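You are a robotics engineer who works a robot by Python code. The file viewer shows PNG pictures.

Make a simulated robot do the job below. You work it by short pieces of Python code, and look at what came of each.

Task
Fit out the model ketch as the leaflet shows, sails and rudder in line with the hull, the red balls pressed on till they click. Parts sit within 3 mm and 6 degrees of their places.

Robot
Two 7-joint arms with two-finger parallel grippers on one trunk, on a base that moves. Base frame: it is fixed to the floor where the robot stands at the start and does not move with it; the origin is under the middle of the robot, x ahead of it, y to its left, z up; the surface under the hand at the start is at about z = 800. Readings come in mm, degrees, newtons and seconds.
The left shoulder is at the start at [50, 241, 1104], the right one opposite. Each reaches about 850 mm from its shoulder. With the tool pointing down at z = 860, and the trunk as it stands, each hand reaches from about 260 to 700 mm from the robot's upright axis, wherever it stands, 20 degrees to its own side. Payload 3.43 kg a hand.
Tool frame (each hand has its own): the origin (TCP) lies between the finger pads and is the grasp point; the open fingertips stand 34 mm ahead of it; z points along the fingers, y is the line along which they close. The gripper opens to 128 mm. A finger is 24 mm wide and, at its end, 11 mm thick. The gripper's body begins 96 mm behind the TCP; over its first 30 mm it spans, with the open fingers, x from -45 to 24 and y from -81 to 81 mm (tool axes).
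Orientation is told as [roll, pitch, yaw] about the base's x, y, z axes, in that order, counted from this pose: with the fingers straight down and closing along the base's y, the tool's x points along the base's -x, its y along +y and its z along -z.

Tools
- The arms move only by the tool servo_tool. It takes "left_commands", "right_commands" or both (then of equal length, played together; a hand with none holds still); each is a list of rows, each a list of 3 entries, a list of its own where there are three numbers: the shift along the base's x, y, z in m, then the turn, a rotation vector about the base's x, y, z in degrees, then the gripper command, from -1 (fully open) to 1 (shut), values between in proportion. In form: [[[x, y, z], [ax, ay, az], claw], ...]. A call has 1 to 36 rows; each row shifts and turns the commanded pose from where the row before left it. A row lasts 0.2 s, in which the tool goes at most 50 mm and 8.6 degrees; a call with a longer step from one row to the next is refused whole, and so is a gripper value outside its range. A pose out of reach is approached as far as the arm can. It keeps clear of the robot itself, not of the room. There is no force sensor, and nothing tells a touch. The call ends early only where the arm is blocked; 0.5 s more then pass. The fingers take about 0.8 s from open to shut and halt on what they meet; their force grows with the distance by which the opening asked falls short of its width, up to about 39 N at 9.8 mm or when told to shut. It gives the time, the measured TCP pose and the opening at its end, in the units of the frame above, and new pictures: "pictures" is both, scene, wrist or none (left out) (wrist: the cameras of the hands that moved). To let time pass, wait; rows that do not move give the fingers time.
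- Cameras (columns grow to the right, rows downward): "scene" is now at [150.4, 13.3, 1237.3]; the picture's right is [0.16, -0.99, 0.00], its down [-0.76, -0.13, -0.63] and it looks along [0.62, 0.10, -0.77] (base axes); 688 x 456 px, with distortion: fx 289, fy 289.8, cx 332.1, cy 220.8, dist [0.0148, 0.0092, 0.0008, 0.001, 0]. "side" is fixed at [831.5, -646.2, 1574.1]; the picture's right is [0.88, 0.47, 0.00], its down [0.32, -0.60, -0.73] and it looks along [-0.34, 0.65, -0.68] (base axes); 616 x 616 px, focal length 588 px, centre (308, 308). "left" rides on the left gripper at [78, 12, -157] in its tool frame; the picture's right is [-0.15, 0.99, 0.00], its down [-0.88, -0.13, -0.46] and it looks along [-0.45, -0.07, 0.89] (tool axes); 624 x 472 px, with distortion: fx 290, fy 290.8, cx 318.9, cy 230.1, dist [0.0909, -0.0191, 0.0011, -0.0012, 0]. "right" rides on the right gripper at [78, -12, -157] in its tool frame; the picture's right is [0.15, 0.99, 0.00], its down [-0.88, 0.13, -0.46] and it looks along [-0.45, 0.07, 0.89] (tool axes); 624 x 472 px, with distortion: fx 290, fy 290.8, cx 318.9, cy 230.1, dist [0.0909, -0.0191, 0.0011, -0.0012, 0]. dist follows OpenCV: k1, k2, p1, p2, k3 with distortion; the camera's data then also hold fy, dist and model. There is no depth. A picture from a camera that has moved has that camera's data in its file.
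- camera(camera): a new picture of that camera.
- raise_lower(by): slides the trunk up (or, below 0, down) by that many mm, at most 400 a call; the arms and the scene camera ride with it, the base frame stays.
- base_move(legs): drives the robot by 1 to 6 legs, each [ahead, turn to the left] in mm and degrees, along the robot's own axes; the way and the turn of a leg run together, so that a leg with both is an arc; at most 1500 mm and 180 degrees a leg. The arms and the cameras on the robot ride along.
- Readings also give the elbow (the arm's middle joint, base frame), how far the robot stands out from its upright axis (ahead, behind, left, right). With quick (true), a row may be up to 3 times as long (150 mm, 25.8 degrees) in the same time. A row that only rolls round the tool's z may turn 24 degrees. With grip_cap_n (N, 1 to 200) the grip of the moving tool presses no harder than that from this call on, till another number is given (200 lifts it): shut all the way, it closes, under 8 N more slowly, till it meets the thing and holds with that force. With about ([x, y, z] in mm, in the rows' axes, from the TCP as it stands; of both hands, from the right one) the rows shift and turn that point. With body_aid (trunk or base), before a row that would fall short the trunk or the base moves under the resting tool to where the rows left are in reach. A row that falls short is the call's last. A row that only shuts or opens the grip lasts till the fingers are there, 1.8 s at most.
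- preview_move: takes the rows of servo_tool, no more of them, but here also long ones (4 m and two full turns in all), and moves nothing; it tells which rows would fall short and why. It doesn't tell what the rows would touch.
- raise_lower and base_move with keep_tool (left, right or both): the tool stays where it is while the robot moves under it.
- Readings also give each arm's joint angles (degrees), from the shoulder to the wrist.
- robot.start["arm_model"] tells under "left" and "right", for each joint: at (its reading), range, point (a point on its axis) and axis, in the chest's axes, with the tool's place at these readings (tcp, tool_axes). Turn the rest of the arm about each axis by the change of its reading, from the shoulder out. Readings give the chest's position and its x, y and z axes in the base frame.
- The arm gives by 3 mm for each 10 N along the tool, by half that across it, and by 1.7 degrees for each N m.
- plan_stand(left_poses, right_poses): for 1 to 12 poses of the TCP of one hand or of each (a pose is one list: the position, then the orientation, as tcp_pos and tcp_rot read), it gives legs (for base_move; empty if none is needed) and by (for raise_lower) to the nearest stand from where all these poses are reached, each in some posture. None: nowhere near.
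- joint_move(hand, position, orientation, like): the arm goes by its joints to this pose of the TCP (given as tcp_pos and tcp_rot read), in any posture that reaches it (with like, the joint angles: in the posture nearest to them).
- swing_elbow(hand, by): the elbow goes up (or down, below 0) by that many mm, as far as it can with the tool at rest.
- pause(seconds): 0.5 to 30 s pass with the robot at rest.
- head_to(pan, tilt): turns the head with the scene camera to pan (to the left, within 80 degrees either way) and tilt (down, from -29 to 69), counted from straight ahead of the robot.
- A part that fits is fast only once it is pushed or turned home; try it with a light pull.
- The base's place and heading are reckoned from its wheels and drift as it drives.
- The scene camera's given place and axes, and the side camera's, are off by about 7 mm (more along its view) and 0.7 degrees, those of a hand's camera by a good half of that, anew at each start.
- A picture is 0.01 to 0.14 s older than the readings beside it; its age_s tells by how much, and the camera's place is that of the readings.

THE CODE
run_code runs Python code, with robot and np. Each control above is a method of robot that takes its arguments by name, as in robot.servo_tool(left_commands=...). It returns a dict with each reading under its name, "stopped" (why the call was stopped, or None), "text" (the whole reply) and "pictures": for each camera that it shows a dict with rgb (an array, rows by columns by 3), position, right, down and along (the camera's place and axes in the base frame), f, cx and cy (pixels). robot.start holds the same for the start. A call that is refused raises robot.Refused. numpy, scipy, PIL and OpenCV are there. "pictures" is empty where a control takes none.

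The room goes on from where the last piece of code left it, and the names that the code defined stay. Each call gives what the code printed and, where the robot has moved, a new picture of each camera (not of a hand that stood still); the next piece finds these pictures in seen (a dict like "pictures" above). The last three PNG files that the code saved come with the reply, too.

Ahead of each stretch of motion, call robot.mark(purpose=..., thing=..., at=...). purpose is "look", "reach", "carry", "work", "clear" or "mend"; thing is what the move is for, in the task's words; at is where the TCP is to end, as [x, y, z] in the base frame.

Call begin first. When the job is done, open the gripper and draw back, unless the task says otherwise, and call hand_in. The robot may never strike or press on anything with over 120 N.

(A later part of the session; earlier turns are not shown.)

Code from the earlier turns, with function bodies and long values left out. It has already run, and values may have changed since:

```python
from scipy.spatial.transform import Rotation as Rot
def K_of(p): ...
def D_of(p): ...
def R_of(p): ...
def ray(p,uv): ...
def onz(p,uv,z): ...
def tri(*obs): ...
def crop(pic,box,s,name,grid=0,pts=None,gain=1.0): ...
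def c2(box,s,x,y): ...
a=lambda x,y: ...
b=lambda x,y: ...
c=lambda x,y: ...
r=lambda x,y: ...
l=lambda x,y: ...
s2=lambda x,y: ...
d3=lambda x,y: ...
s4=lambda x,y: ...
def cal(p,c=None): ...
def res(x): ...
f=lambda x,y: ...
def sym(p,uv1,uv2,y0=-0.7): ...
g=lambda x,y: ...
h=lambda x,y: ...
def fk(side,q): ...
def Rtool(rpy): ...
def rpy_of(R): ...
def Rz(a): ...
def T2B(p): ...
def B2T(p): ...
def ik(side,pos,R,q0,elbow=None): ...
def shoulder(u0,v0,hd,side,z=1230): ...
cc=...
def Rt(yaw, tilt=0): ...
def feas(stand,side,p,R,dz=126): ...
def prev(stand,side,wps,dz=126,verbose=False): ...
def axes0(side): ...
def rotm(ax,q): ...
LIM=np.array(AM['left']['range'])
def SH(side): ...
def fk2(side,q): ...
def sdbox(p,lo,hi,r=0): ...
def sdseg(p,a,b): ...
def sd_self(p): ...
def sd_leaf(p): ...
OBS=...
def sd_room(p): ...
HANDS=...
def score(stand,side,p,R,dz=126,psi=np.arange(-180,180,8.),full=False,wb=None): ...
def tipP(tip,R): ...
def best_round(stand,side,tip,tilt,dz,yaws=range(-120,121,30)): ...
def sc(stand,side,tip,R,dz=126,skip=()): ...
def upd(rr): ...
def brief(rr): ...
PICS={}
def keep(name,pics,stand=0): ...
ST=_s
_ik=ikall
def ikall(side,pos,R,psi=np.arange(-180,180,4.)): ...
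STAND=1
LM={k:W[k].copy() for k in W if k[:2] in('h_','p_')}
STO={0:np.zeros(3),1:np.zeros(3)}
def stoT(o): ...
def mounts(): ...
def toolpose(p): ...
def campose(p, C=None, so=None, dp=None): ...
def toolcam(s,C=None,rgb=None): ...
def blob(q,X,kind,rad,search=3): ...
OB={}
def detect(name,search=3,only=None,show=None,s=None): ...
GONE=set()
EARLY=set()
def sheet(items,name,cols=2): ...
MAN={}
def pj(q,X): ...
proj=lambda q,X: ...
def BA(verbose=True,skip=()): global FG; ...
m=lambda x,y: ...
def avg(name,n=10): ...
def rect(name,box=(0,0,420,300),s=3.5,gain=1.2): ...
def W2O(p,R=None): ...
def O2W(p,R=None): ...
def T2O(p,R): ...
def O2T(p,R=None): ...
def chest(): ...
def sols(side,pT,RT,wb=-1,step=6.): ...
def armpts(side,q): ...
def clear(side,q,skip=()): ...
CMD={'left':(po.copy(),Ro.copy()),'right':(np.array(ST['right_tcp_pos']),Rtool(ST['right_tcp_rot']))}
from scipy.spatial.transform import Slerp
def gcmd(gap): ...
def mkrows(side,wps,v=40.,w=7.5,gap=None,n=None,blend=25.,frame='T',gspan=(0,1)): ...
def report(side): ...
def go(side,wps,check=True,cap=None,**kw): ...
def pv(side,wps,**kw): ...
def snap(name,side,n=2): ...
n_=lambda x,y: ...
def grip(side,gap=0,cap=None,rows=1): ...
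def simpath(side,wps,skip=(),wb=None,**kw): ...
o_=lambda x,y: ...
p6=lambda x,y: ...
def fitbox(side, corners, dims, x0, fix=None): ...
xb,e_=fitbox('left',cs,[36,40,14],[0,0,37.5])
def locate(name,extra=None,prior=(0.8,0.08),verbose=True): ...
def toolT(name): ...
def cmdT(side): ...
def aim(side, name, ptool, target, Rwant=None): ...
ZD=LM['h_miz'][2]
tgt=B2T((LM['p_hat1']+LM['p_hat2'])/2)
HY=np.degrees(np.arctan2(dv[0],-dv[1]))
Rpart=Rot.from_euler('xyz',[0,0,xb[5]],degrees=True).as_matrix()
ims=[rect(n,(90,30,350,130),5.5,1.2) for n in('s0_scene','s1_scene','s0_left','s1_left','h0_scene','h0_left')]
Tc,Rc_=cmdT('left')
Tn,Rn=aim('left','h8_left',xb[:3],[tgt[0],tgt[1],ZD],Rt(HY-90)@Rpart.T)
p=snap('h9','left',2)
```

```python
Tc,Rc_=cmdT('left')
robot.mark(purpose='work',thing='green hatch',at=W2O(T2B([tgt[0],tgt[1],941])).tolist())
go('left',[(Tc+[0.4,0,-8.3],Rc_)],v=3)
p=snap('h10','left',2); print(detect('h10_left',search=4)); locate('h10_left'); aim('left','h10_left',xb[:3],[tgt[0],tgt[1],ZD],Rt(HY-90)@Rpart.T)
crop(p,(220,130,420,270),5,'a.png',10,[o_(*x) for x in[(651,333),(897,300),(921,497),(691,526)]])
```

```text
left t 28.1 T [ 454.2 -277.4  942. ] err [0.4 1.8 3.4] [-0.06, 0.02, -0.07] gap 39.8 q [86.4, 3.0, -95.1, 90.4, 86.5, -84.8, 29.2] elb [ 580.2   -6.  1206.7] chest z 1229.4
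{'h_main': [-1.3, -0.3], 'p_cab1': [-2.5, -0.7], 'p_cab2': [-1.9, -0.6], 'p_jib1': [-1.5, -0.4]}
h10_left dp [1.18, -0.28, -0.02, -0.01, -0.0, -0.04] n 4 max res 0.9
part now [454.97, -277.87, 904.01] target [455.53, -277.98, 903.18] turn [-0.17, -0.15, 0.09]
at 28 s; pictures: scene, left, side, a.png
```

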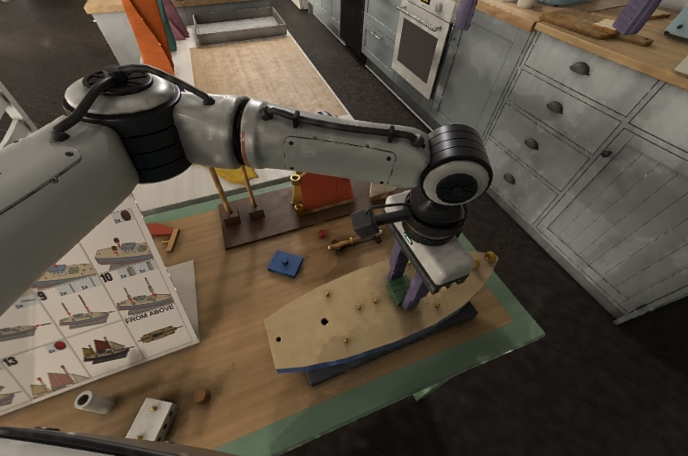

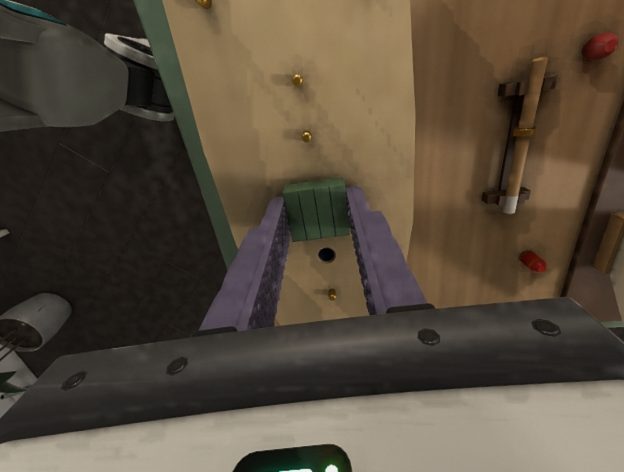

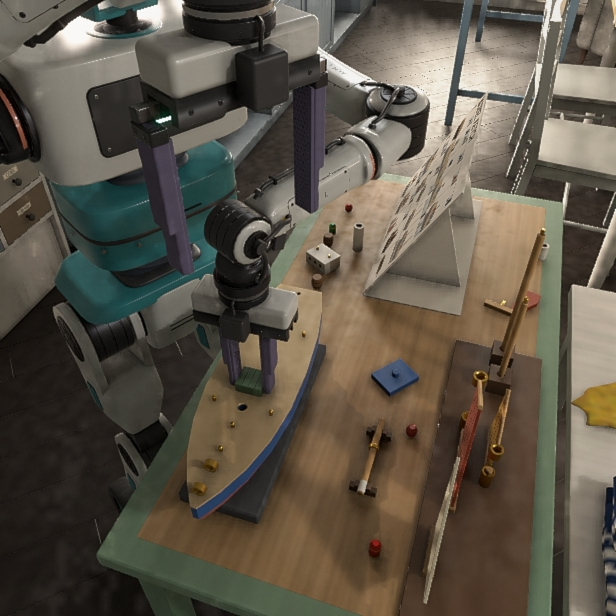

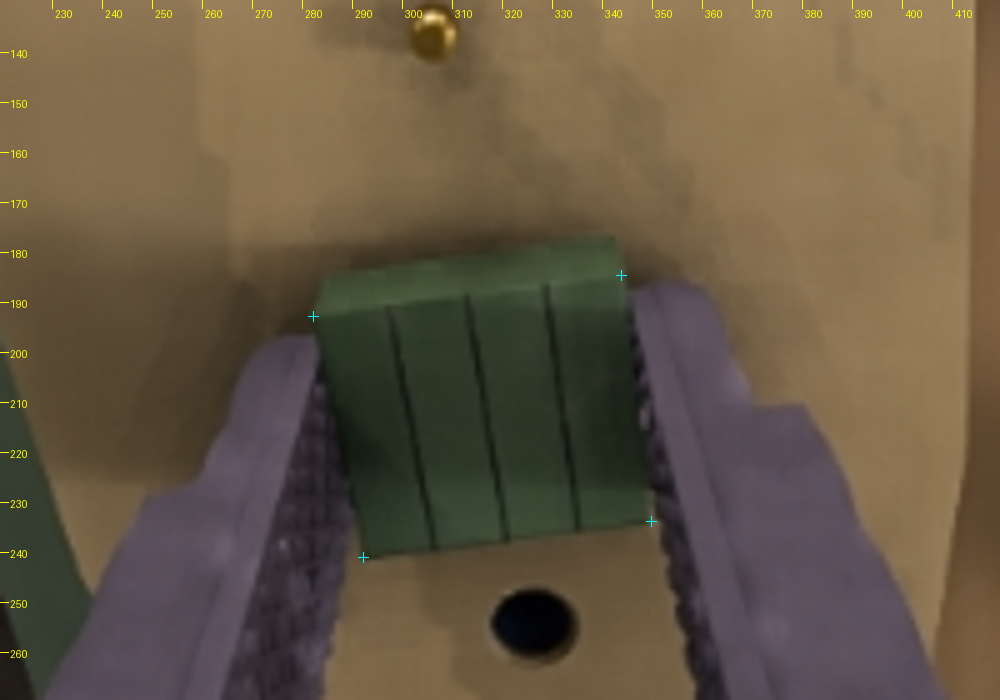

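```python
GONE|={'p_hat1','p_hat2'}; ZD=903.9
def standT():
    c,Rc=chest(); p,R=O2T(c,Rc); return (p[0],p[1],np.degrees(np.arctan2(R[1,0],R[0,0])))
H=standT(); print(H)
OBS['hull']=lambda p:sdbox(p,(383,-480,800),(526,-50,904))
for d in(120,150,180):
    Wk=(H[0]-d*np.cos(np.radians(H[2])),H[1]-d*np.sin(np.radians(H[2])),H[2])
    print(d,np.round(Wk),{n:sc(Wk,'left',tip,Rt(y,t)) for n,tip,y,t in [('cab',(434,152,808),-31,0),('cab2',(434,152,808),-121,0),('ring',(427,518,803),0,0),('b1',(443,79,806),-30,0),('b2',(426,220,806),0,0),('b2',(426,220,806),-90,10),('gr',(422,264,806),0,0),('gr',(422,264,806),-90,10),('roof',(641,-113,803),-40,0),('cabP',(455,-215,912),-90,0),('ringP',(455,-215,945),0,0),('bNP',(415,-160,910),0,0),('bFP',(495,-160,910),0,0),('grP',(413,-320,910),-90,0),('grP',(413,-320,910),-90,10)]})
```

```text
(np.float64(149.41654389242453), np.float64(-26.77625993779246), np.float64(-30.869985082794347))
120 [ 46.  35. -31.] {'cab': 30, 'cab2': 30, 'ring': -99, 'b1': 51, 'b2': -99, 'gr': -99, 'roof': 67, 'cabP': 60, 'ringP': 61, 'bNP': 75, 'bFP': 80, 'grP': 35}
150 [ 21.  50. -31.] {'cab': 46, 'cab2': 46, 'ring': -99, 'b1': 69, 'b2': -99, 'gr': -99, 'roof': 64, 'cabP': 55, 'ringP': 56, 'bNP': 72, 'bFP': 75, 'grP': 30}
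180 [ -5.  66. -31.] {'cab': 63, 'cab2': 63, 'ring': -99, 'b1': 70, 'b2': -99, 'gr': -99, 'roof': -99, 'cabP': 48, 'ringP': 49, 'bNP': 69, 'bFP': 68, 'grP': 20}
at 28 s; pictures: none, as the robot has not moved
```

```python
def simq(stand,side,q,poses,dz=124,step=15.,verbose=True):
    u0,v0,hd=stand; C=np.array([u0,v0,1103.5+dz]); Rb=Rz(hd); q=np.array(q,float); out=[]
    p0,R0_,_,_=fk2(side,q); p0=Rb@p0+C; R0_=Rb@R0_
    for nm,p,R in poses:
        p=np.array(p,float); n=int(max(np.linalg.norm(p-p0)/step,np.degrees(Rot.from_matrix(R@R0_.T).magnitude())/5))+1; sl=Slerp([0,1],Rot.from_matrix([R0_,R])); jump=0;mc=999;ms=999
        for t in np.linspace(0,1,n+1)[1:]:
            pp=p0+(p-p0)*t; RR=sl(t).as_matrix(); pr=Rb.T@(pp-C);Rr_=Rb.T@RR
            Q,E,w,PS=_ik(side,pr,Rr_,np.arange(-180,180,1.5))
            if not len(Q): jump=999; continue
            jm=np.minimum(Q-LIM[:,0],LIM[:,1]-Q); i=np.argmin(((Q-q)**2).sum(1)+(np.maximum(0,20-jm)**2).sum(1)*0.3); jump=max(jump,np.abs(Q[i]-q).max()); q=Q[i]
            tt=np.linspace(0,1,9)[:,None]; fo=E[i]+(w-E[i])*tt; hp=pr+HANDS[:,:3]@Rr_.T; up=SH(side)+(E[i]-SH(side))*(0.4+0.6*tt)
            mc=min(mc,(sd_room(fo@Rb.T+C)-42).min(),(sd_room(hp@Rb.T+C)-HANDS[:,3]).min()); ms=min(ms,(sd_self(fo)-42).min(),(sd_self(hp)-HANDS[:,3]).min(),(sd_self(up)-48).min())
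        p0,R0_=p,R
        if verbose: print(nm,np.round(q),'jump',round(jump),'room',round(mc),'self',round(ms),'elb',np.round(Rb@fk2(side,q)[2]+C))
    return q
d=150; Wk=(H[0]-d*np.cos(np.radians(H[2])),H[1]-d*np.sin(np.radians(H[2])),H[2])
seq=[('up',(400,-100,1000),Rt(-60)),('cabH',(434,152,930),Rt(-31)),('cab',(434,152,842),Rt(-31)),('up',(434,152,980),Rt(-31)),('cabP',(455,-215,945),Rt(-90)),('up',(455,-215,1000),Rt(-90)),('roofH',(641,-113,980),Rt(-45)),('roof',(641,-113,837),Rt(-45)),('up',(641,-113,1000),Rt(-45)),('roofP',(455,-215,968),Rt(-90)),
 ('mid',(440,150,990),Rt(-45)),('ringH',(427,518,920),Rt(0)),('ring',(427,518,837),Rt(0)),('mid',(440,150,1000),Rt(-10)),('ringP',(455,-215,975),Rt(0)),('b1H',(443,79,980),Rt(-20)),('b1',(443,79,840),Rt(-20)),('up',(443,79,980),Rt(-20)),('bFP',(495,-160,945),Rt(0)),('b2H',(426,220,960),Rt(-10)),('b2',(426,220,840),Rt(-10)),('up',(426,220,980),Rt(-10)),('bNP',(415,-160,945),Rt(0)),('grH',(422,264,960),Rt(-10)),('gr',(422,264,840),Rt(-10)),('up',(422,264,980),Rt(-10)),('grP',(413,-320,945),Rt(0))]
simq(Wk,'left',ST['left_joint angles'],seq);
```

```text
up [ 92.  26. -91. 107.  92. -89.  52.] jump 3 room 136 self 55 elb [ 494.  185. 1238.]
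cabH [ 83.  78. -97. 136.  79. -81.  58.] jump 4 room 156 self 96 elb [ 410.  448. 1215.]
cab [  80.   73. -113.  129.   66.  -67.   62.] jump 4 room 112 self 149 elb [ 428.  426. 1202.]
up [ 77.  79. -79. 137.  87. -91.  58.] jump 4 room 119 self 150 elb [ 406.  451. 1214.]
cabP [ 85.   6. -91.  70.  86. -87.   5.] jump 5 room 134 self 57 elb [ 460.   85. 1200.]
up [ 90.   7. -88.  71.  89. -92.   5.] jump 1 room 148 self 57 elb [ 461.   85. 1228.]
roofH [ 88.  18. -89.  50.  88. -90.  18.] jump 3 room 104 self 60 elb [ 485.  144. 1219.]
roof [ 75.  12. -90.  38.  84. -76.  12.] jump 2 room 64 self 67 elb [ 466.  120. 1147.]
up [ 90.  18. -88.  50.  89. -91.  18.] jump 3 room 73 self 69 elb [ 485.  144. 1229.]
roofP [ 87.   6. -90.  71.  87. -89.   5.] jump 3 room 120 self 58 elb [ 461.   86. 1211.]
mid [ 82.  79. -82. 136.  89. -91.  43.] jump 4 room 157 self 63 elb [ 409.  449. 1219.]
ringH [ 43. 130. -91. 111. 109. -46.   3.] jump 52 room 170 self 135 elb [ 207.  512. 1361.]
ring [  41.  118. -100.  105.  106.  -33.    7.] jump 2 room 129 self 137 elb [ 258.  519. 1322.]
mid [ 57.  76. -52. 136.  89. -99.  78.] jump 10 room 130 self 134 elb [ 409.  445. 1189.]
ringP [ 79.   5. -76.  71.  75. -98.  94.] jump 4 room 164 self 55 elb [ 455.   83. 1174.]
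b1H [ 73.  62. -74. 129.  85. -96.  77.] jump 4 room 164 self 60 elb [ 458.  378. 1187.]
b1 [ 51.  58. -76. 121.  63. -84.  73.] jump 3 room 66 self 129 elb [ 439.  377. 1118.]
up [ 73.  62. -74. 129.  85. -96.  77.] jump 3 room 75 self 129 elb [ 458.  378. 1187.]
bFP [ 81.  17. -85.  78.  81. -91.  91.] jump 4 room 134 self 76 elb [ 481.  140. 1181.]
b2H [ 90.  96. -98. 141.  84. -85.  66.] jump 13 room 135 self 81 elb [ 335.  505. 1225.]
b2 [ 109.   86. -146.  132.   64.  -63.   73.] jump 25 room 130 self 156 elb [ 376.  478. 1222.]
up [ 87.  97. -90. 141.  88. -88.  66.] jump 51 room 137 self 156 elb [ 333.  506. 1228.]
bNP [  96.   14. -106.   91.   96.  -75.  106.] jump 18 room 134 self 71 elb [ 477.  124. 1256.]
grH [ 66. 107. -78. 142.  86. -78.  56.] jump 31 room 135 self 76 elb [ 286.  524. 1261.]
gr [ 46.  96. -85. 133.  64. -59.  65.] jump 4 room 133 self 154 elb [ 339.  503. 1239.]
up [ 66. 108. -73. 142.  90. -81.  56.] jump 4 room 141 self 153 elb [ 281.  525. 1265.]
grP [ 86. -21. -94.  32.  90. -85.  84.] jump 25 room 134 self 2 elb [ 361.  -25. 1206.]
at 28 s; pictures: none, as the robot has not moved
```

```python
seq=[('up',(420,-100,1000),Rt(-60)),('cabH',(434,152,930),Rt(-31)),('cab',(434,152,842),Rt(-31)),('up',(440,120,970),Rt(-31)),('roofP',(455,-215,968),Rt(-90)),
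 ('mid',(540,100,980),Rt(-30)),('mid',(530,350,950),Rt(0)),('ringH',(427,518,900),Rt(0)),('ring',(427,518,837),Rt(0)),('mid',(530,350,950),Rt(0)),('mid',(540,100,1000),Rt(0)),('ringP',(455,-215,975),Rt(0)),
 ('b2H',(440,220,940),Rt(-10,-12)),('b2',(433,220,840),Rt(-10,-12)),('up',(470,180,960),Rt(-10,-12)),('bNP',(422,-160,945),Rt(0,-12)),('mid',(500,100,980),Rt(-10,-12)),('grH',(440,264,930),Rt(-10,-12)),('gr',(429,264,840),Rt(-10,-12)),('up',(480,200,960),Rt(-10,-12))]
simq(Wk,'left',ST['left_joint angles'],seq);
```

```text
up [ 92.  27. -91. 105.  92. -90.  48.] jump 2 room 136 self 55 elb [ 495.  191. 1238.]
cabH [ 83.  78. -97. 136.  79. -81.  58.] jump 4 room 156 self 97 elb [ 410.  448. 1215.]
cab [  80.   73. -113.  129.   66.  -67.   62.] jump 4 room 112 self 149 elb [ 428.  426. 1202.]
up [ 84.  72. -88. 134.  86. -88.  62.] jump 3 room 119 self 144 elb [ 434.  420. 1216.]
roofP [ 88.   6. -91.  71.  88. -88.   5.] jump 4 room 156 self 58 elb [ 461.   85. 1215.]
mid [ 88.  65. -89. 111.  89. -89.  47.] jump 4 room 90 self 63 elb [ 455.  388. 1222.]
mid [  94.  106. -101.  114.   86.  -84.   40.] jump 20 room 91 self 145 elb [ 288.  525. 1219.]
ringH [  98.  135. -109.  110.   80.  -80.    7.] jump 3 room 100 self 126 elb [ 132.  535. 1192.]
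ring [  99.  132. -121.  105.   77.  -69.    8.] jump 3 room 129 self 127 elb [ 149.  537. 1186.]
mid [  94.  106. -101.  114.   86.  -84.   40.] jump 2 room 95 self 132 elb [ 288.  525. 1219.]
mid [  56.   58.  -46.  111.   78. -109.   76.] jump 43 room 96 self 135 elb [ 451.  371. 1140.]
ringP [  76.    4.  -71.   71.   70. -101.   93.] jump 4 room 114 self 53 elb [ 450.   81. 1158.]
b2H [  98.   88. -110.  127.   93.  -86.   59.] jump 22 room 143 self 58 elb [ 370.  483. 1224.]
b2 [  79.   82. -111.  121.   82.  -69.   60.] jump 3 room 99 self 155 elb [ 393.  464. 1209.]
up [ 86.  79. -93. 120.  97. -90.  62.] jump 3 room 102 self 153 elb [ 408.  450. 1221.]
bNP [ 87.  17. -95.  82. 100. -82.  95.] jump 3 room 128 self 76 elb [ 483.  138. 1211.]
mid [ 92.  63. -96. 109. 101. -91.  67.] jump 3 room 111 self 81 elb [ 461.  378. 1231.]
grH [  96.   97. -110.  127.   91.  -87.   51.] jump 21 room 113 self 143 elb [ 333.  506. 1219.]
gr [ -6.  91. -28. 122.  82. -68.  53.] jump 121 room 102 self 157 elb [ 361.  489. 1220.]
up [-37. 108.  22. 119. 105. -75.  54.] jump 25 room 104 self 150 elb [ 404.  443. 1298.]
at 28 s; pictures: none, as the robot has not moved
```

```python
Tc,Rc_=cmdT('left')
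robot.mark(purpose='clear',thing='green hatch',at=W2O(T2B([540,-150,1000])).tolist())
grip('left',56)
go('left',[(Tc+[0,0,45],Rc_),((540,-150,1000),Rt(-65))],gap=75,gspan=(0.3,1))
def drive(legs):
    global STAND
    rel={}
    c,Rc=chest(); o0=ST['robot x, y, heading']
    rr=upd(robot.base_move(legs=legs)); print(rr['stopped'],ST['robot x, y, heading'],ST['chest position'])
    STO[STAND+1]=STO[STAND].copy(); STAND+=1
    c2_,Rc2=chest(); a=np.degrees(np.arctan2(Rc2[1,0],Rc2[0,0])-np.arctan2(Rc[1,0],Rc[0,0])); Rd=Rz(a)
    for s in CMD:
        p,R=CMD[s]; pn=Rd@(p-[c[0],c[1],0])+[c2_[0],c2_[1],0]; CMD[s]=(pn,Rd@R); report(s)
    return rr
robot.mark(purpose='reach',thing='white cabin',at=W2O(T2B([434,152,842])).tolist())
rr=drive([[-150,0]])
keep('w0',rr['pictures'],STAND); print(detect('w0_scene',search=5))
```

```text
left t 28.9 T [ 452.4 -278.1  939. ] err [-1.4  1.1  0.4] [0.04, 0.12, -0.07] gap 55.7 q [86.1, 3.0, -95.4, 90.4, 86.3, -84.6, 29.3] elb [ 578.2   -7.  1203.3] chest z 1229.1
left t 30.9 T [ 538.7 -149.6 1001. ] err [-1.3  0.4  1. ] [-0.31, -0.04, -0.21] gap 74.8 q [91.9, 31.7, -91.4, 111.6, 91.2, -88.8, 45.6] elb [ 625.1  140.7 1240. ] chest z 1232.5
None [9.8, 54.1, -21.1] [7.7, 54.7, 1232.6]
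left t 32.1 T [ 407.7  -71.3 1001.7] err [-0.9  0.5  1.7] [-0.41, -0.3, -0.27] gap 74.8 q [92.0, 31.7, -91.4, 111.7, 91.2, -88.8, 45.6] elb [ 498.4  217.2 1240.5] chest z 1232.6
right t 32.1 T [ 385.2 -308.5 1297.9] err [-0.6  1.3  1.8] [0.07, -0.27, -0.07] gap 128.1 q [123.0, 15.7, -88.7, 57.4, -67.2, 114.9, -132.8] elb [ 121.6 -366.4 1400.8] chest z 1232.6
{'h_rud': [0.3, -0.8], 'p_barN': [0.5, -0.4], 'p_cab1': [0.5, -0.5], 'p_cab2': [0.3, -0.4], 'p_lampN': [0.2, -0.0], 'p_jib1': [0.3, -0.3], 'p_jib2': [0.2, -0.4]}
at 32 s; pictures: scene, right, left, side
```

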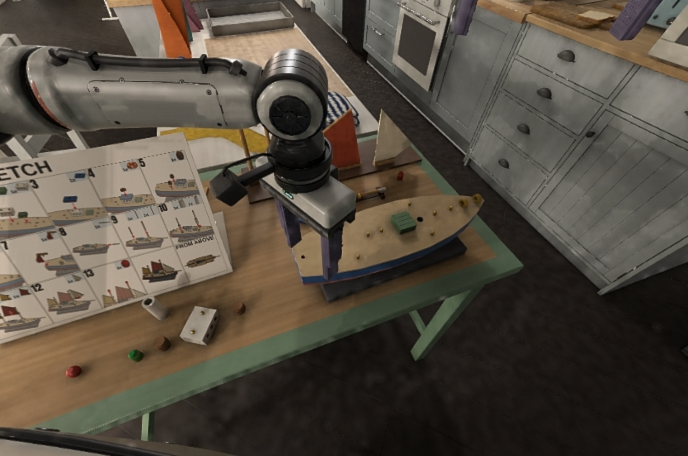

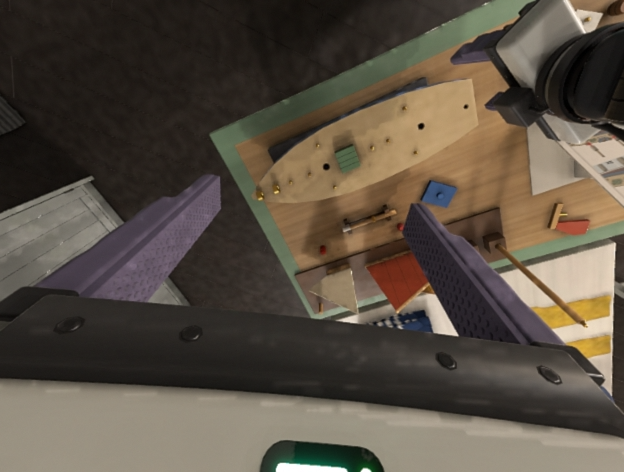

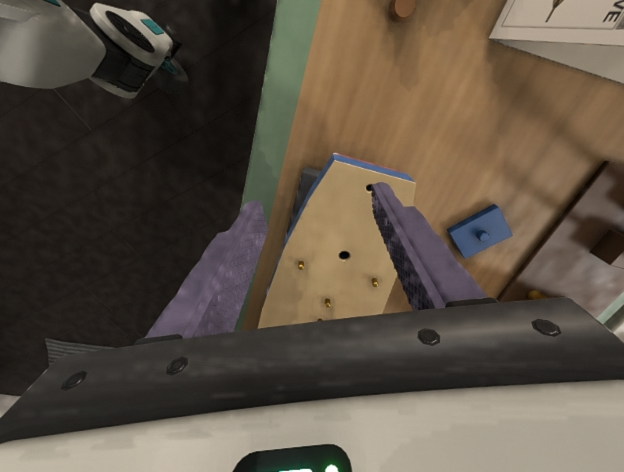

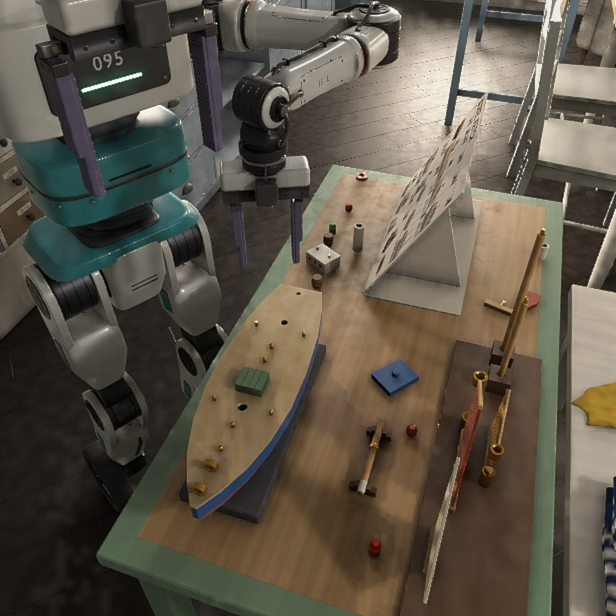

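```python
EARLY|={n for n in PICS if n[:2] in('s0','s1','h0')}
for n in('w0_left','w0_right','w0_side'): print(n,detect(n,search=4))
BA()
cp1,cp2=B2T(LM['cabp1']),B2T(LM['cabp2']); cc=(cp1+cp2)/2; cy=np.degrees(np.arctan2(*(cp2-cp1)[[1,0]])); print(cc,cy)
go('left',[((450,40,990),Rt(-45)),((cc[0],cc[1],905),Rt(cy))],gap=70)
p=snap('w1','left',3); crop(p,(200,90,440,270),6,'a.png',10)
```

```text
Traceback (most recent call last):
  File "code47", line 3, in <module>
    for n in('w0_left','w0_right','w0_side'): print(n,detect(n,search=4))
                                                      ~~~~~~^^^^^^^^^^^^
  File "code23", line 68, in detect
    q=campose(PICS[name]); out={}
              ~~~~^^^^^^
KeyError: 'w0_left'
at 32 s; pictures: none, as the robot has not moved
```

```python
keep('w0',{k:seen[k] for k in('left','right')},STAND)
for n in('w0_left','w0_right'): print(n,detect(n,search=4))
BA()
cp1,cp2=B2T(LM['cabp1']),B2T(LM['cabp2']); cc=(cp1+cp2)/2; cy=np.degrees(np.arctan2(*(cp2-cp1)[[1,0]])); print(cc,cy)
go('left',[((450,40,990),Rt(-45)),((cc[0],cc[1],905),Rt(cy))],gap=70)
p=snap('w1','left',3); crop(p,(200,90,440,270),6,'a.png',10)
```

```text
w0_left {'h_miz': [0.4, 1.5], 'p_barN': [0.3, 1.6], 'p_barF': [0.4, 1.7], 'p_cab1': [0.2, 1.6]}
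w0_right {'h_rud': [-0.3, 1.7], 'h_miz': [-0.3, 1.6], 'h_main': [-0.3, 1.3], 'p_barN': [-0.5, 1.5], 'p_barF': [-0.6, 1.4], 'p_cab1': [-0.4, 1.4], 'p_cab2': [-0.3, 1.4], 'p_lampN': [-0.2, 0.9], 'p_lampF': [0.1, 1.3], 'p_jib1': [-0.2, 1.1], 'p_jib2': [-0.3, 0.9]}
rms 0.4 max 3.4 FG [11.58, 0.78, 33.79]
scene [-1.63, -2.52, 2.21, -0.35, 0.57, 0.39] [0.93, 1.37, 0.84, 0.14, 0.1, 0.07]
side [-3.57, 0.1, 1.99, -0.2, 0.02, -0.01] [1.84, 1.84, 1.58, 0.1, 0.1, 0.12]
left [0.65, -1.5, 2.99, 0.14, 0.02, -0.34] [0.21, 0.34, 0.63, 0.08, 0.05, 0.05]
right [3.18, -0.47, 3.39, 0.19, 0.09, -0.12] [0.36, 0.38, 0.64, 0.08, 0.09, 0.06]
stands {1: [0.98, 1.1, 0.05], 2: [-0.61, 2.13, 0.16]} deck z 904.38 +- 0.72
[434.8 151.9 832.3] -31.260333997506844
left t 34.9 T [435.1 150.8 906.1] err [ 0.3 -1.1  1.1] [-0.16, -0.26, -0.13] gap 69.9 q [80.6, 76.9, -100.4, 133.8, 74.4, -77.5, 58.3] elb [ 411.9  441.6 1213.2] chest z 1230.4
at 35 s; pictures: scene, right, left, side, a.png
```

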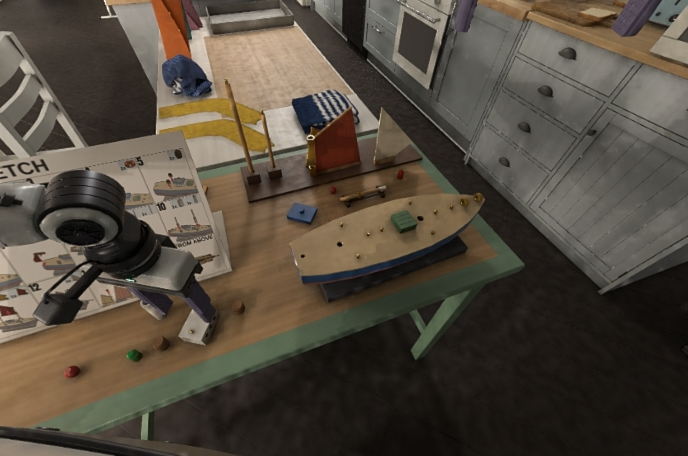

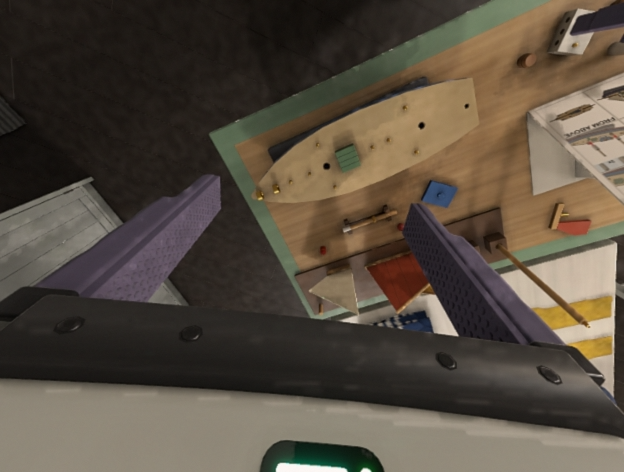

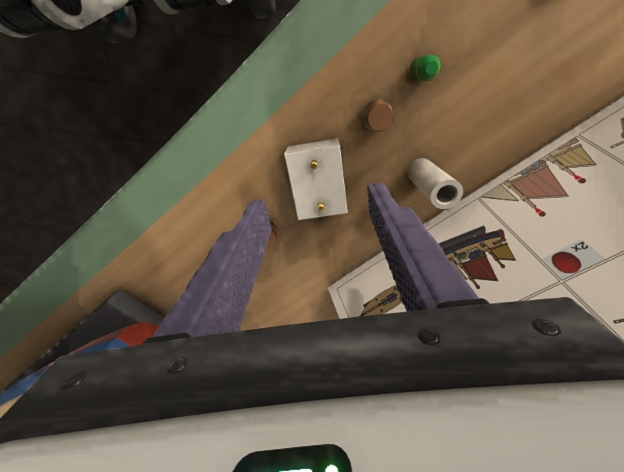

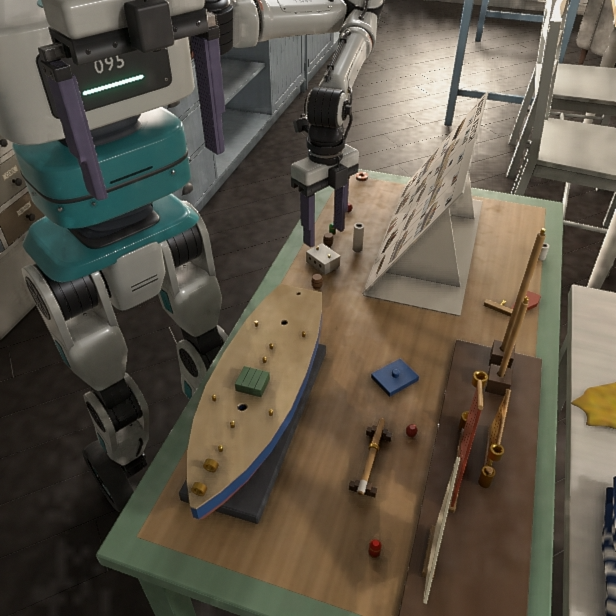

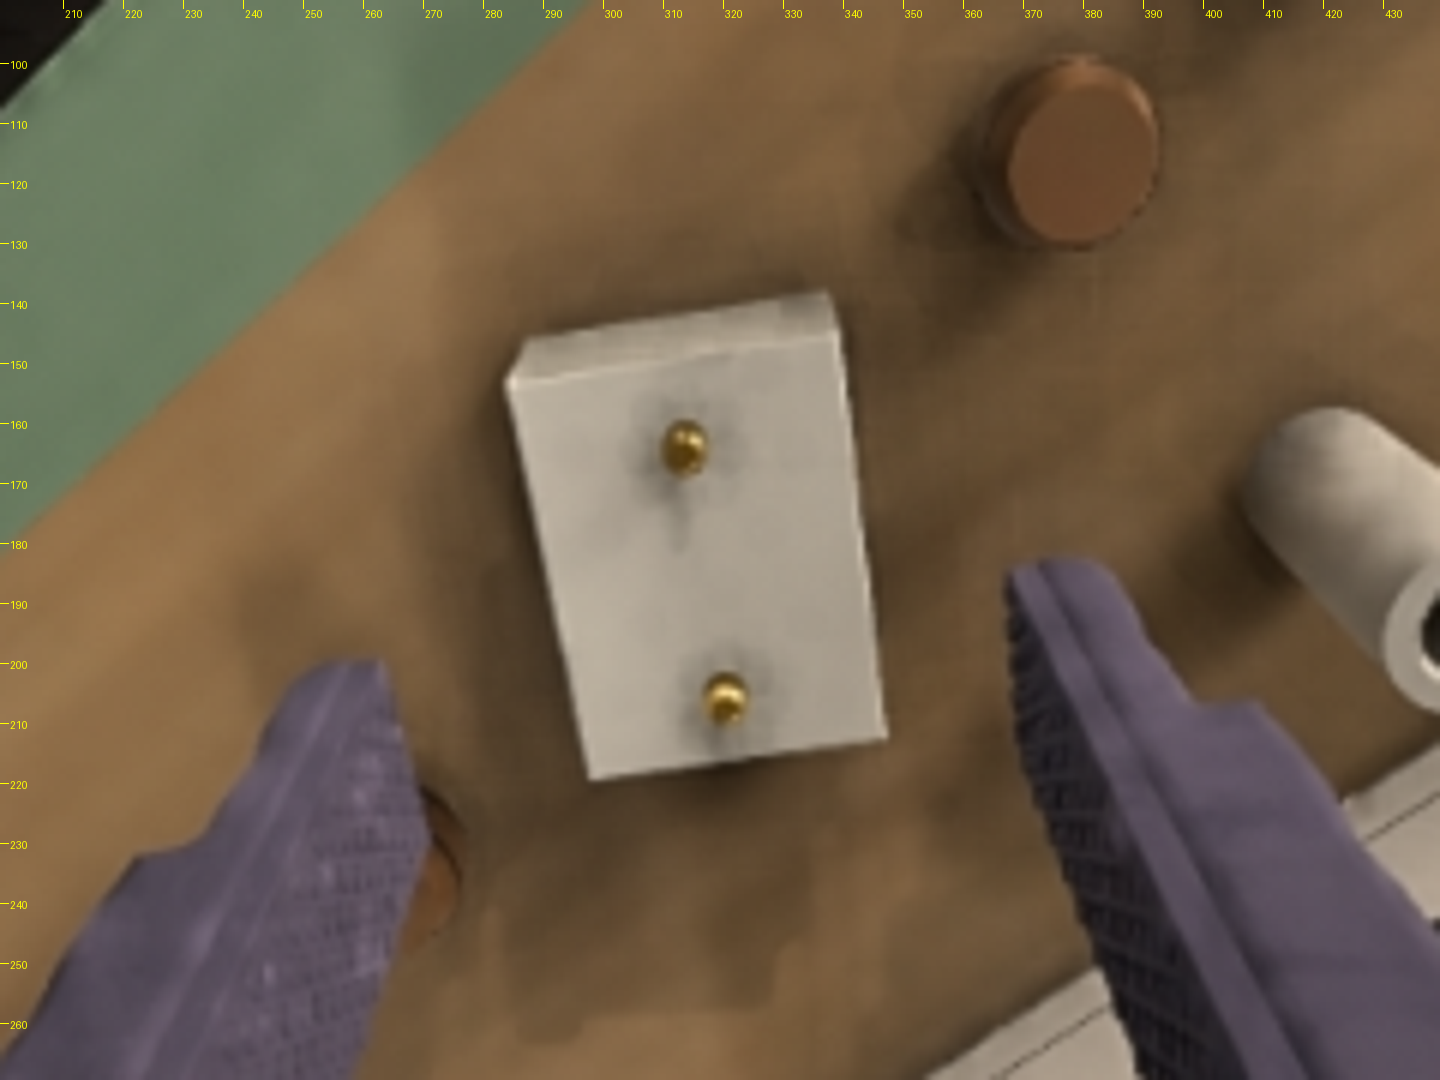

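```python
f_=lambda x,y:c2((200,90),6,x,y)
MAN['w1_left']={'cabp1':(np.array(f_(685,448)),0.4),'cabp2':(np.array(f_(725,698)),0.4)}
locate('w1_left'); q=campose(PICS['w1_left'])
cs_=[B2T(onz(q,f_(*x),828)) for x in[(505,383),(839,333),(888,737),(590,781)]]
for x in cs_: print(x)
print(np.mean(cs_,0),[np.linalg.norm(cs_[i]-cs_[i-1]) for i in range(4)],np.degrees(np.arctan2(*(cs_[2]+cs_[3]-cs_[0]-cs_[1])[[1,0]])))
print('bottom',B2T(onz(q,f_(525,340),800.5)),B2T(onz(q,f_(828,289),800.5)))
print('barrel2',B2T(onz(q,f_(1082,152),824)))
crop(PICS['w1_left'],(390,40,624,300),5.5,'a.png',10,gain=1.2)
rect('w1_left',(150,190,420,300),5.5,1.3).save('b.png')
```

```text
w1_left dp [0.96, 0.32, 0.29, 0.0, -0.01, 0.0] n 2 max res 0.5
[398.8 147.9 828. ]
[421.9 185.3 828. ]
[471.3 155.6 828. ]
[448.6 117.8 828. ]
[435.2 151.7 828. ] [np.float64(58.21947588248809), np.float64(43.977269699721255), np.float64(57.60004995642816), np.float64(44.06483833724228)] -31.062471477881658
bottom [399.  147.8 800.5] [421.7 185.8 800.5]
barrel2 [425.2 221.5 824. ]
at 35 s; pictures: a.png, b.png
```

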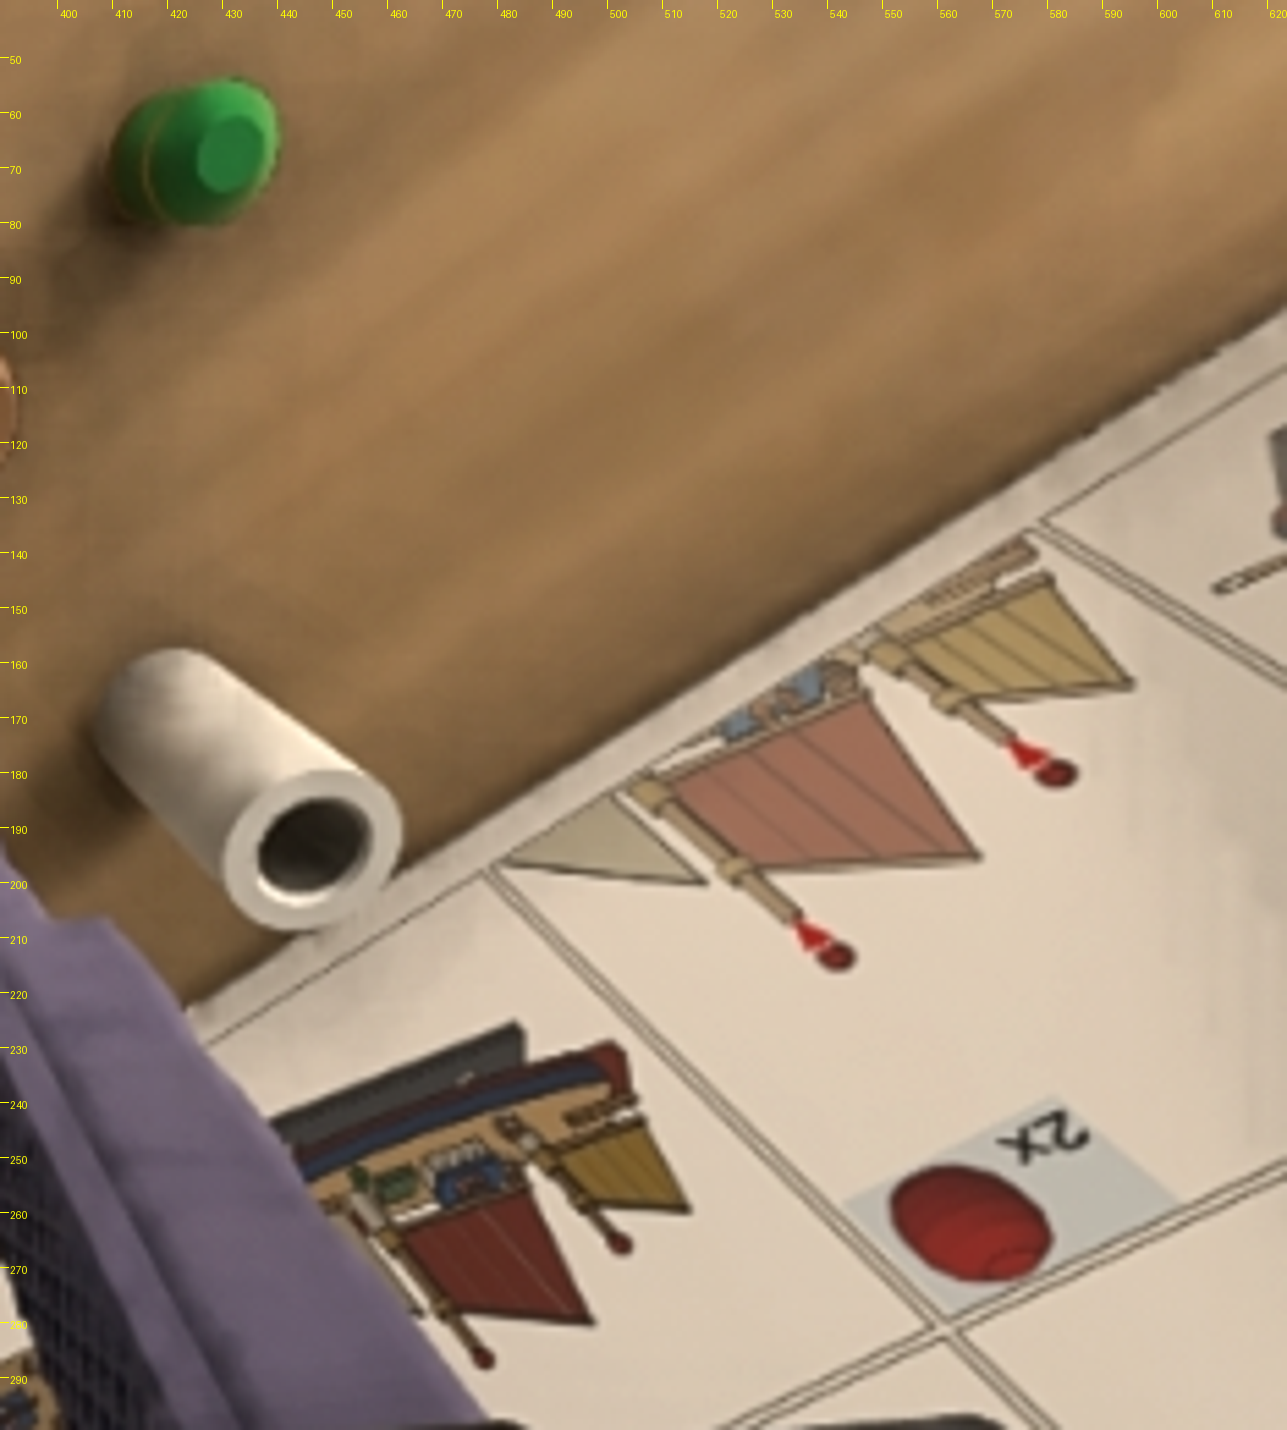

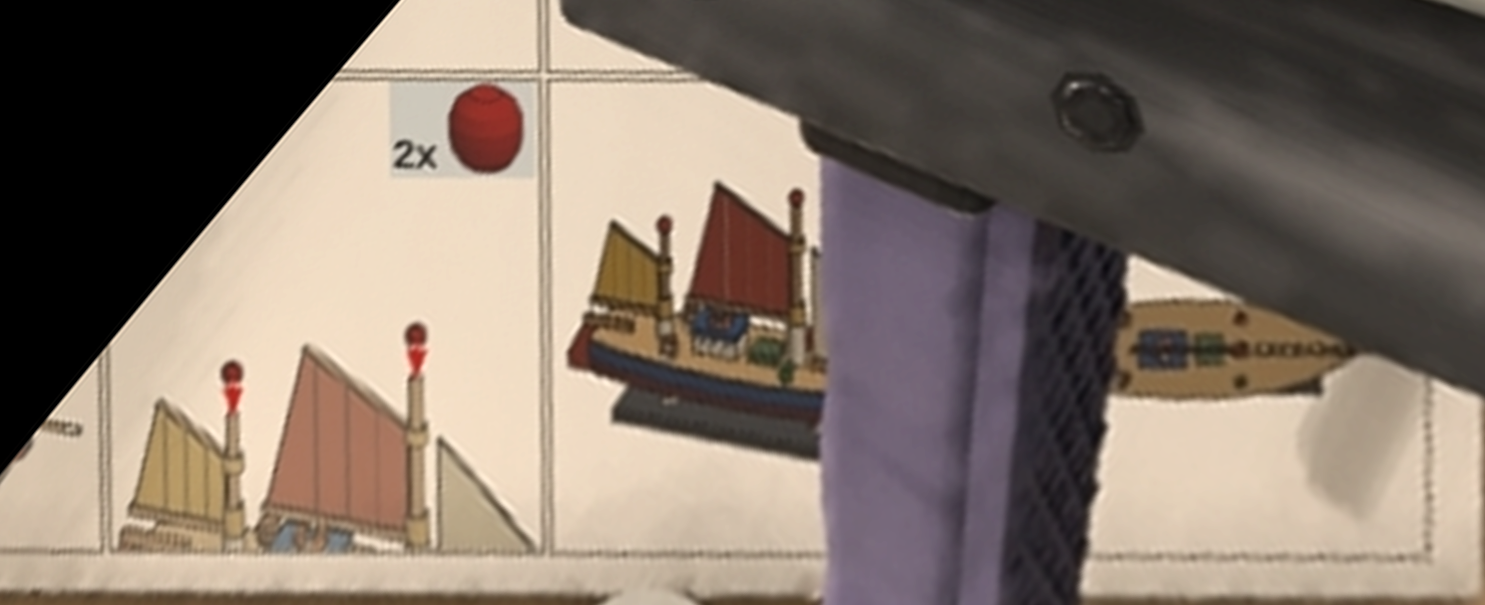

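```python
ZT=800.5; ZD=904.6
Tn,Rn=aim('left','w1_left',np.zeros(3),[435.2,151.7,845],Rt(-31.1))
go('left',[(Tn,Rn)],gap=60,v=30)
grip('left',0,cap=20)
tgt=B2T((LM['p_cab1']+LM['p_cab2'])/2); dv=B2T(LM['p_jib2'])-B2T(LM['h_rud']); HY=np.degrees(np.arctan2(dv[0],-dv[1])); print(tgt,HY)
p=snap('w2','left',2)
robot.mark(purpose='carry',thing='white cabin',at=W2O(T2B([tgt[0],tgt[1],949])).tolist())
go('left',[(Tn+[2,-5,70],Rn),((455,60,985),Rt(-45)),((455,-150,985),Rt(-85)),((tgt[0],tgt[1],965),Rt(HY-90))],v=45)
p=snap('w3','left',3); print(detect('w3_left',search=4)); locate('w3_left')
crop(p,(190,10,450,290),5,'a.png',10,[c for c,s in OB['w3_left'].values()])
```

```text
part now [436.27, 150.69, 906.02] target [435.2, 151.7, 845.0] turn [0.17, 0.32, 0.34]
left t 36.1 T [433.5 153.7 844.5] err [-0.2  0.8  0.5] [-0.1, -0.59, -0.58] gap 59.6 q [74.2, 73.1, -106.5, 128.5, 65.2, -69.0, 60.3] elb [ 424.6  432.6 1194.9] chest z 1231.1
left t 37.4 T [433.5 153.7 844.5] err [-0.3  0.8  0.5] [-0.19, -0.54, -0.08] gap 43.6 q [74.1, 73.1, -106.4, 128.6, 65.2, -69.0, 60.8] elb [ 424.6  432.6 1194.9] chest z 1231.1
[ 454.4 -214.8  909.3] 0.2574422970293939
left t 40.5 T [ 451.9 -215.   965.3] err [-2.5 -0.2  0.3] [-0.6, 0.1, -0.45] gap 43.1 q [88.0, 6.4, -92.7, 70.3, 89.1, -86.1, 4.7] elb [ 457.3   83.3 1217.8] chest z 1232.9
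{'h_miz': [-1.3, 0.1], 'p_barN': [-1.2, -0.1], 'p_barF': [-1.3, 0.2], 'p_lampN': [-1.2, -0.6]}
w3_left dp [0.91, 0.1, 0.48, -0.02, -0.0, 0.04] n 4 max res 0.7
at 40 s; pictures: scene, left, side, a.png
```

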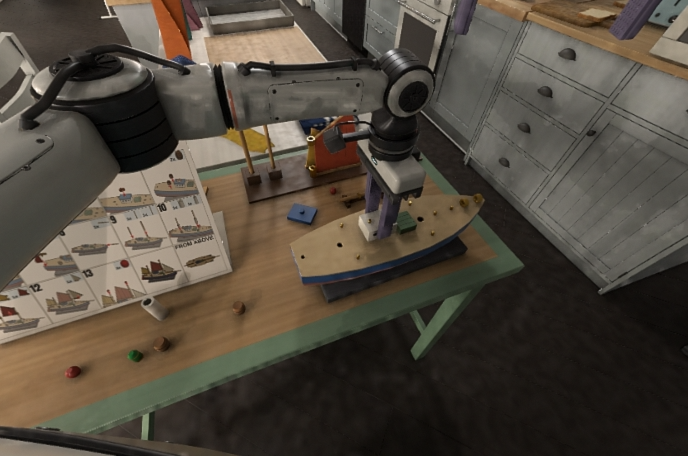

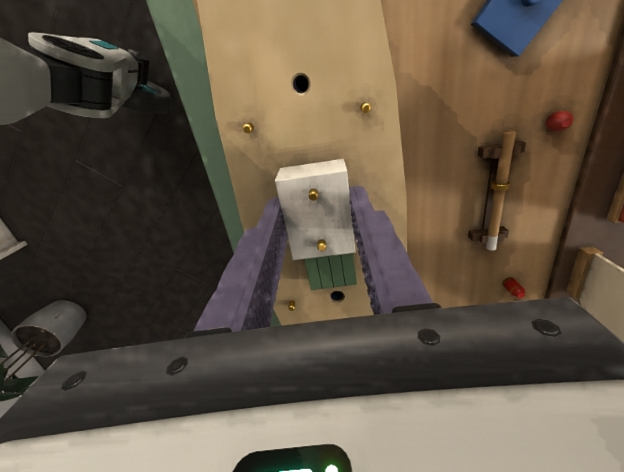

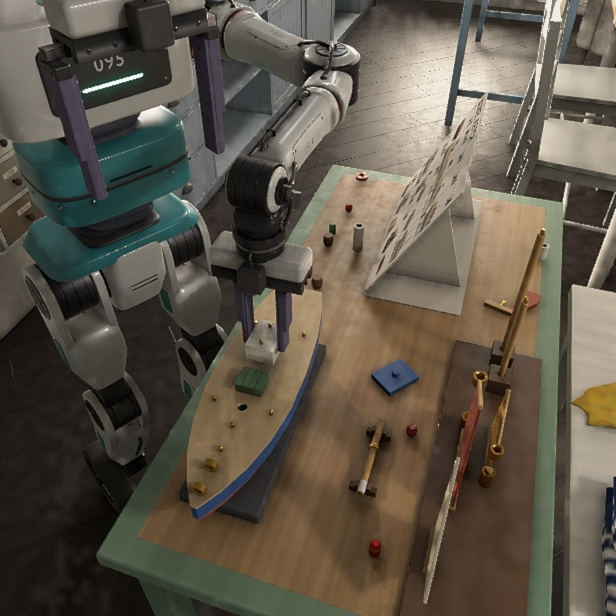

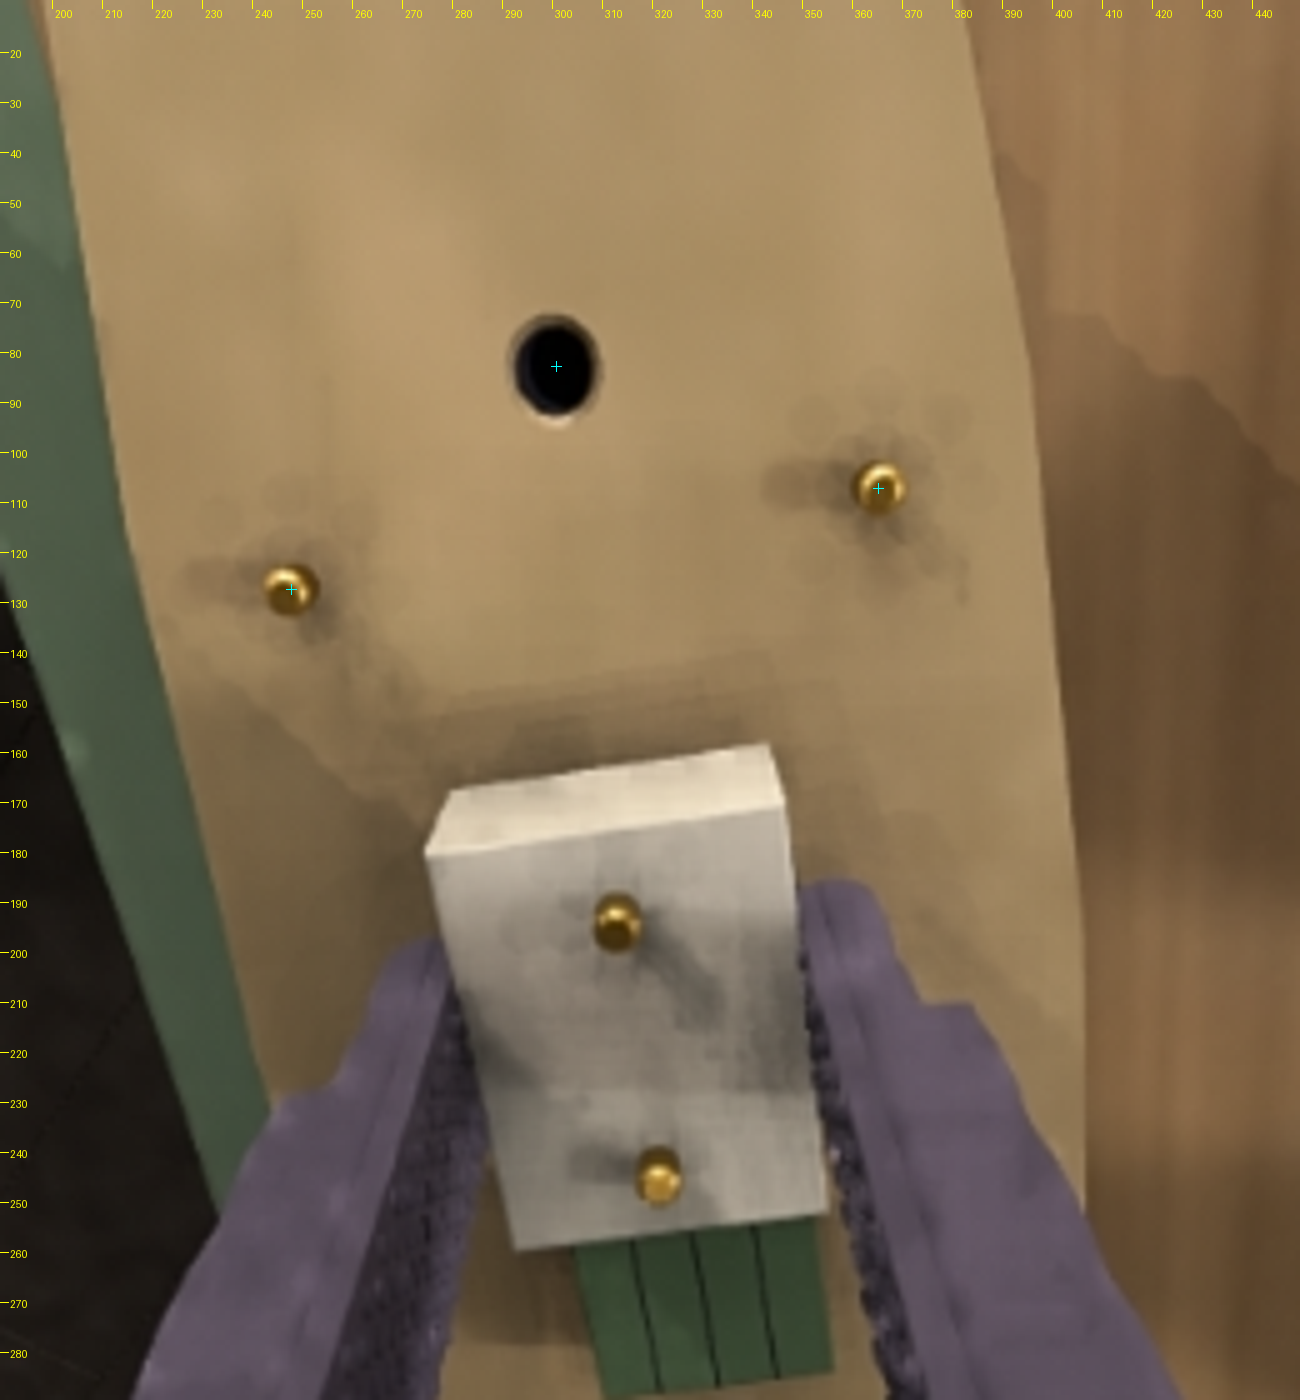

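```python
f_=lambda x,y:c2((190,10),5,x,y)
cs=[((1,-1,1),f_(425,853)),((1,1,1),f_(785,803)),((-1,1,1),f_(829,1211)),((-1,-1,1),f_(514,1251)),((1,-1,0),f_(451,791)),((1,1,0),f_(769,742))]
xb,e_=fitbox('left',cs,[58,44,28],[0,0,44.2]); print(np.round(xb,2).tolist(),e_)
Rpart=Rot.from_euler('xyz',[0,0,xb[5]],degrees=True).as_matrix()
Tn,Rn=aim('left','w3_left',xb[:3],[tgt[0],tgt[1],ZD],Rt(HY-90)@Rpart.T)
go('left',[(Tn+[0,0,12],Rn),(Tn+[0,0,5.5],Rn)],v=3,blend=0)
p=snap('w4','left',2); print(detect('w4_left',search=4)); locate('w4_left'); aim('left','w4_left',xb[:3],[tgt[0],tgt[1],ZD],Rt(HY-90)@Rpart.T)
```

```text
[-0.23, 0.19, 44.69, -0.09, 0.24, 0.21, 57.73, 43.93, 27.86] 0.9942236252190437
part now [453.2, -215.99, 921.33] target [454.43, -214.82, 904.6] turn [0.63, -0.1, 0.7]
left t 41.7 T [ 455.6 -215.5  960. ] err [ 0.  -1.4  6.2] [-0.43, -0.2, -0.06] gap 43.1 q [87.3, 5.6, -93.2, 68.6, 88.5, -86.1, 4.9] elb [ 453.9   80.3 1215.1] chest z 1231.3
{'h_miz': [-1.2, -0.0], 'p_barN': [-1.4, 0.1], 'p_barF': [-1.1, 0.1], 'p_lampN': [-1.0, -0.1]}
w4_left dp [0.78, 0.04, -0.11, -0.01, -0.01, 0.01] n 4 max res 0.5
part now [457.08, -215.32, 914.43] target [454.43, -214.82, 904.6] turn [-0.2, 0.31, -0.39]
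at 42 s; pictures: scene, left, side
```

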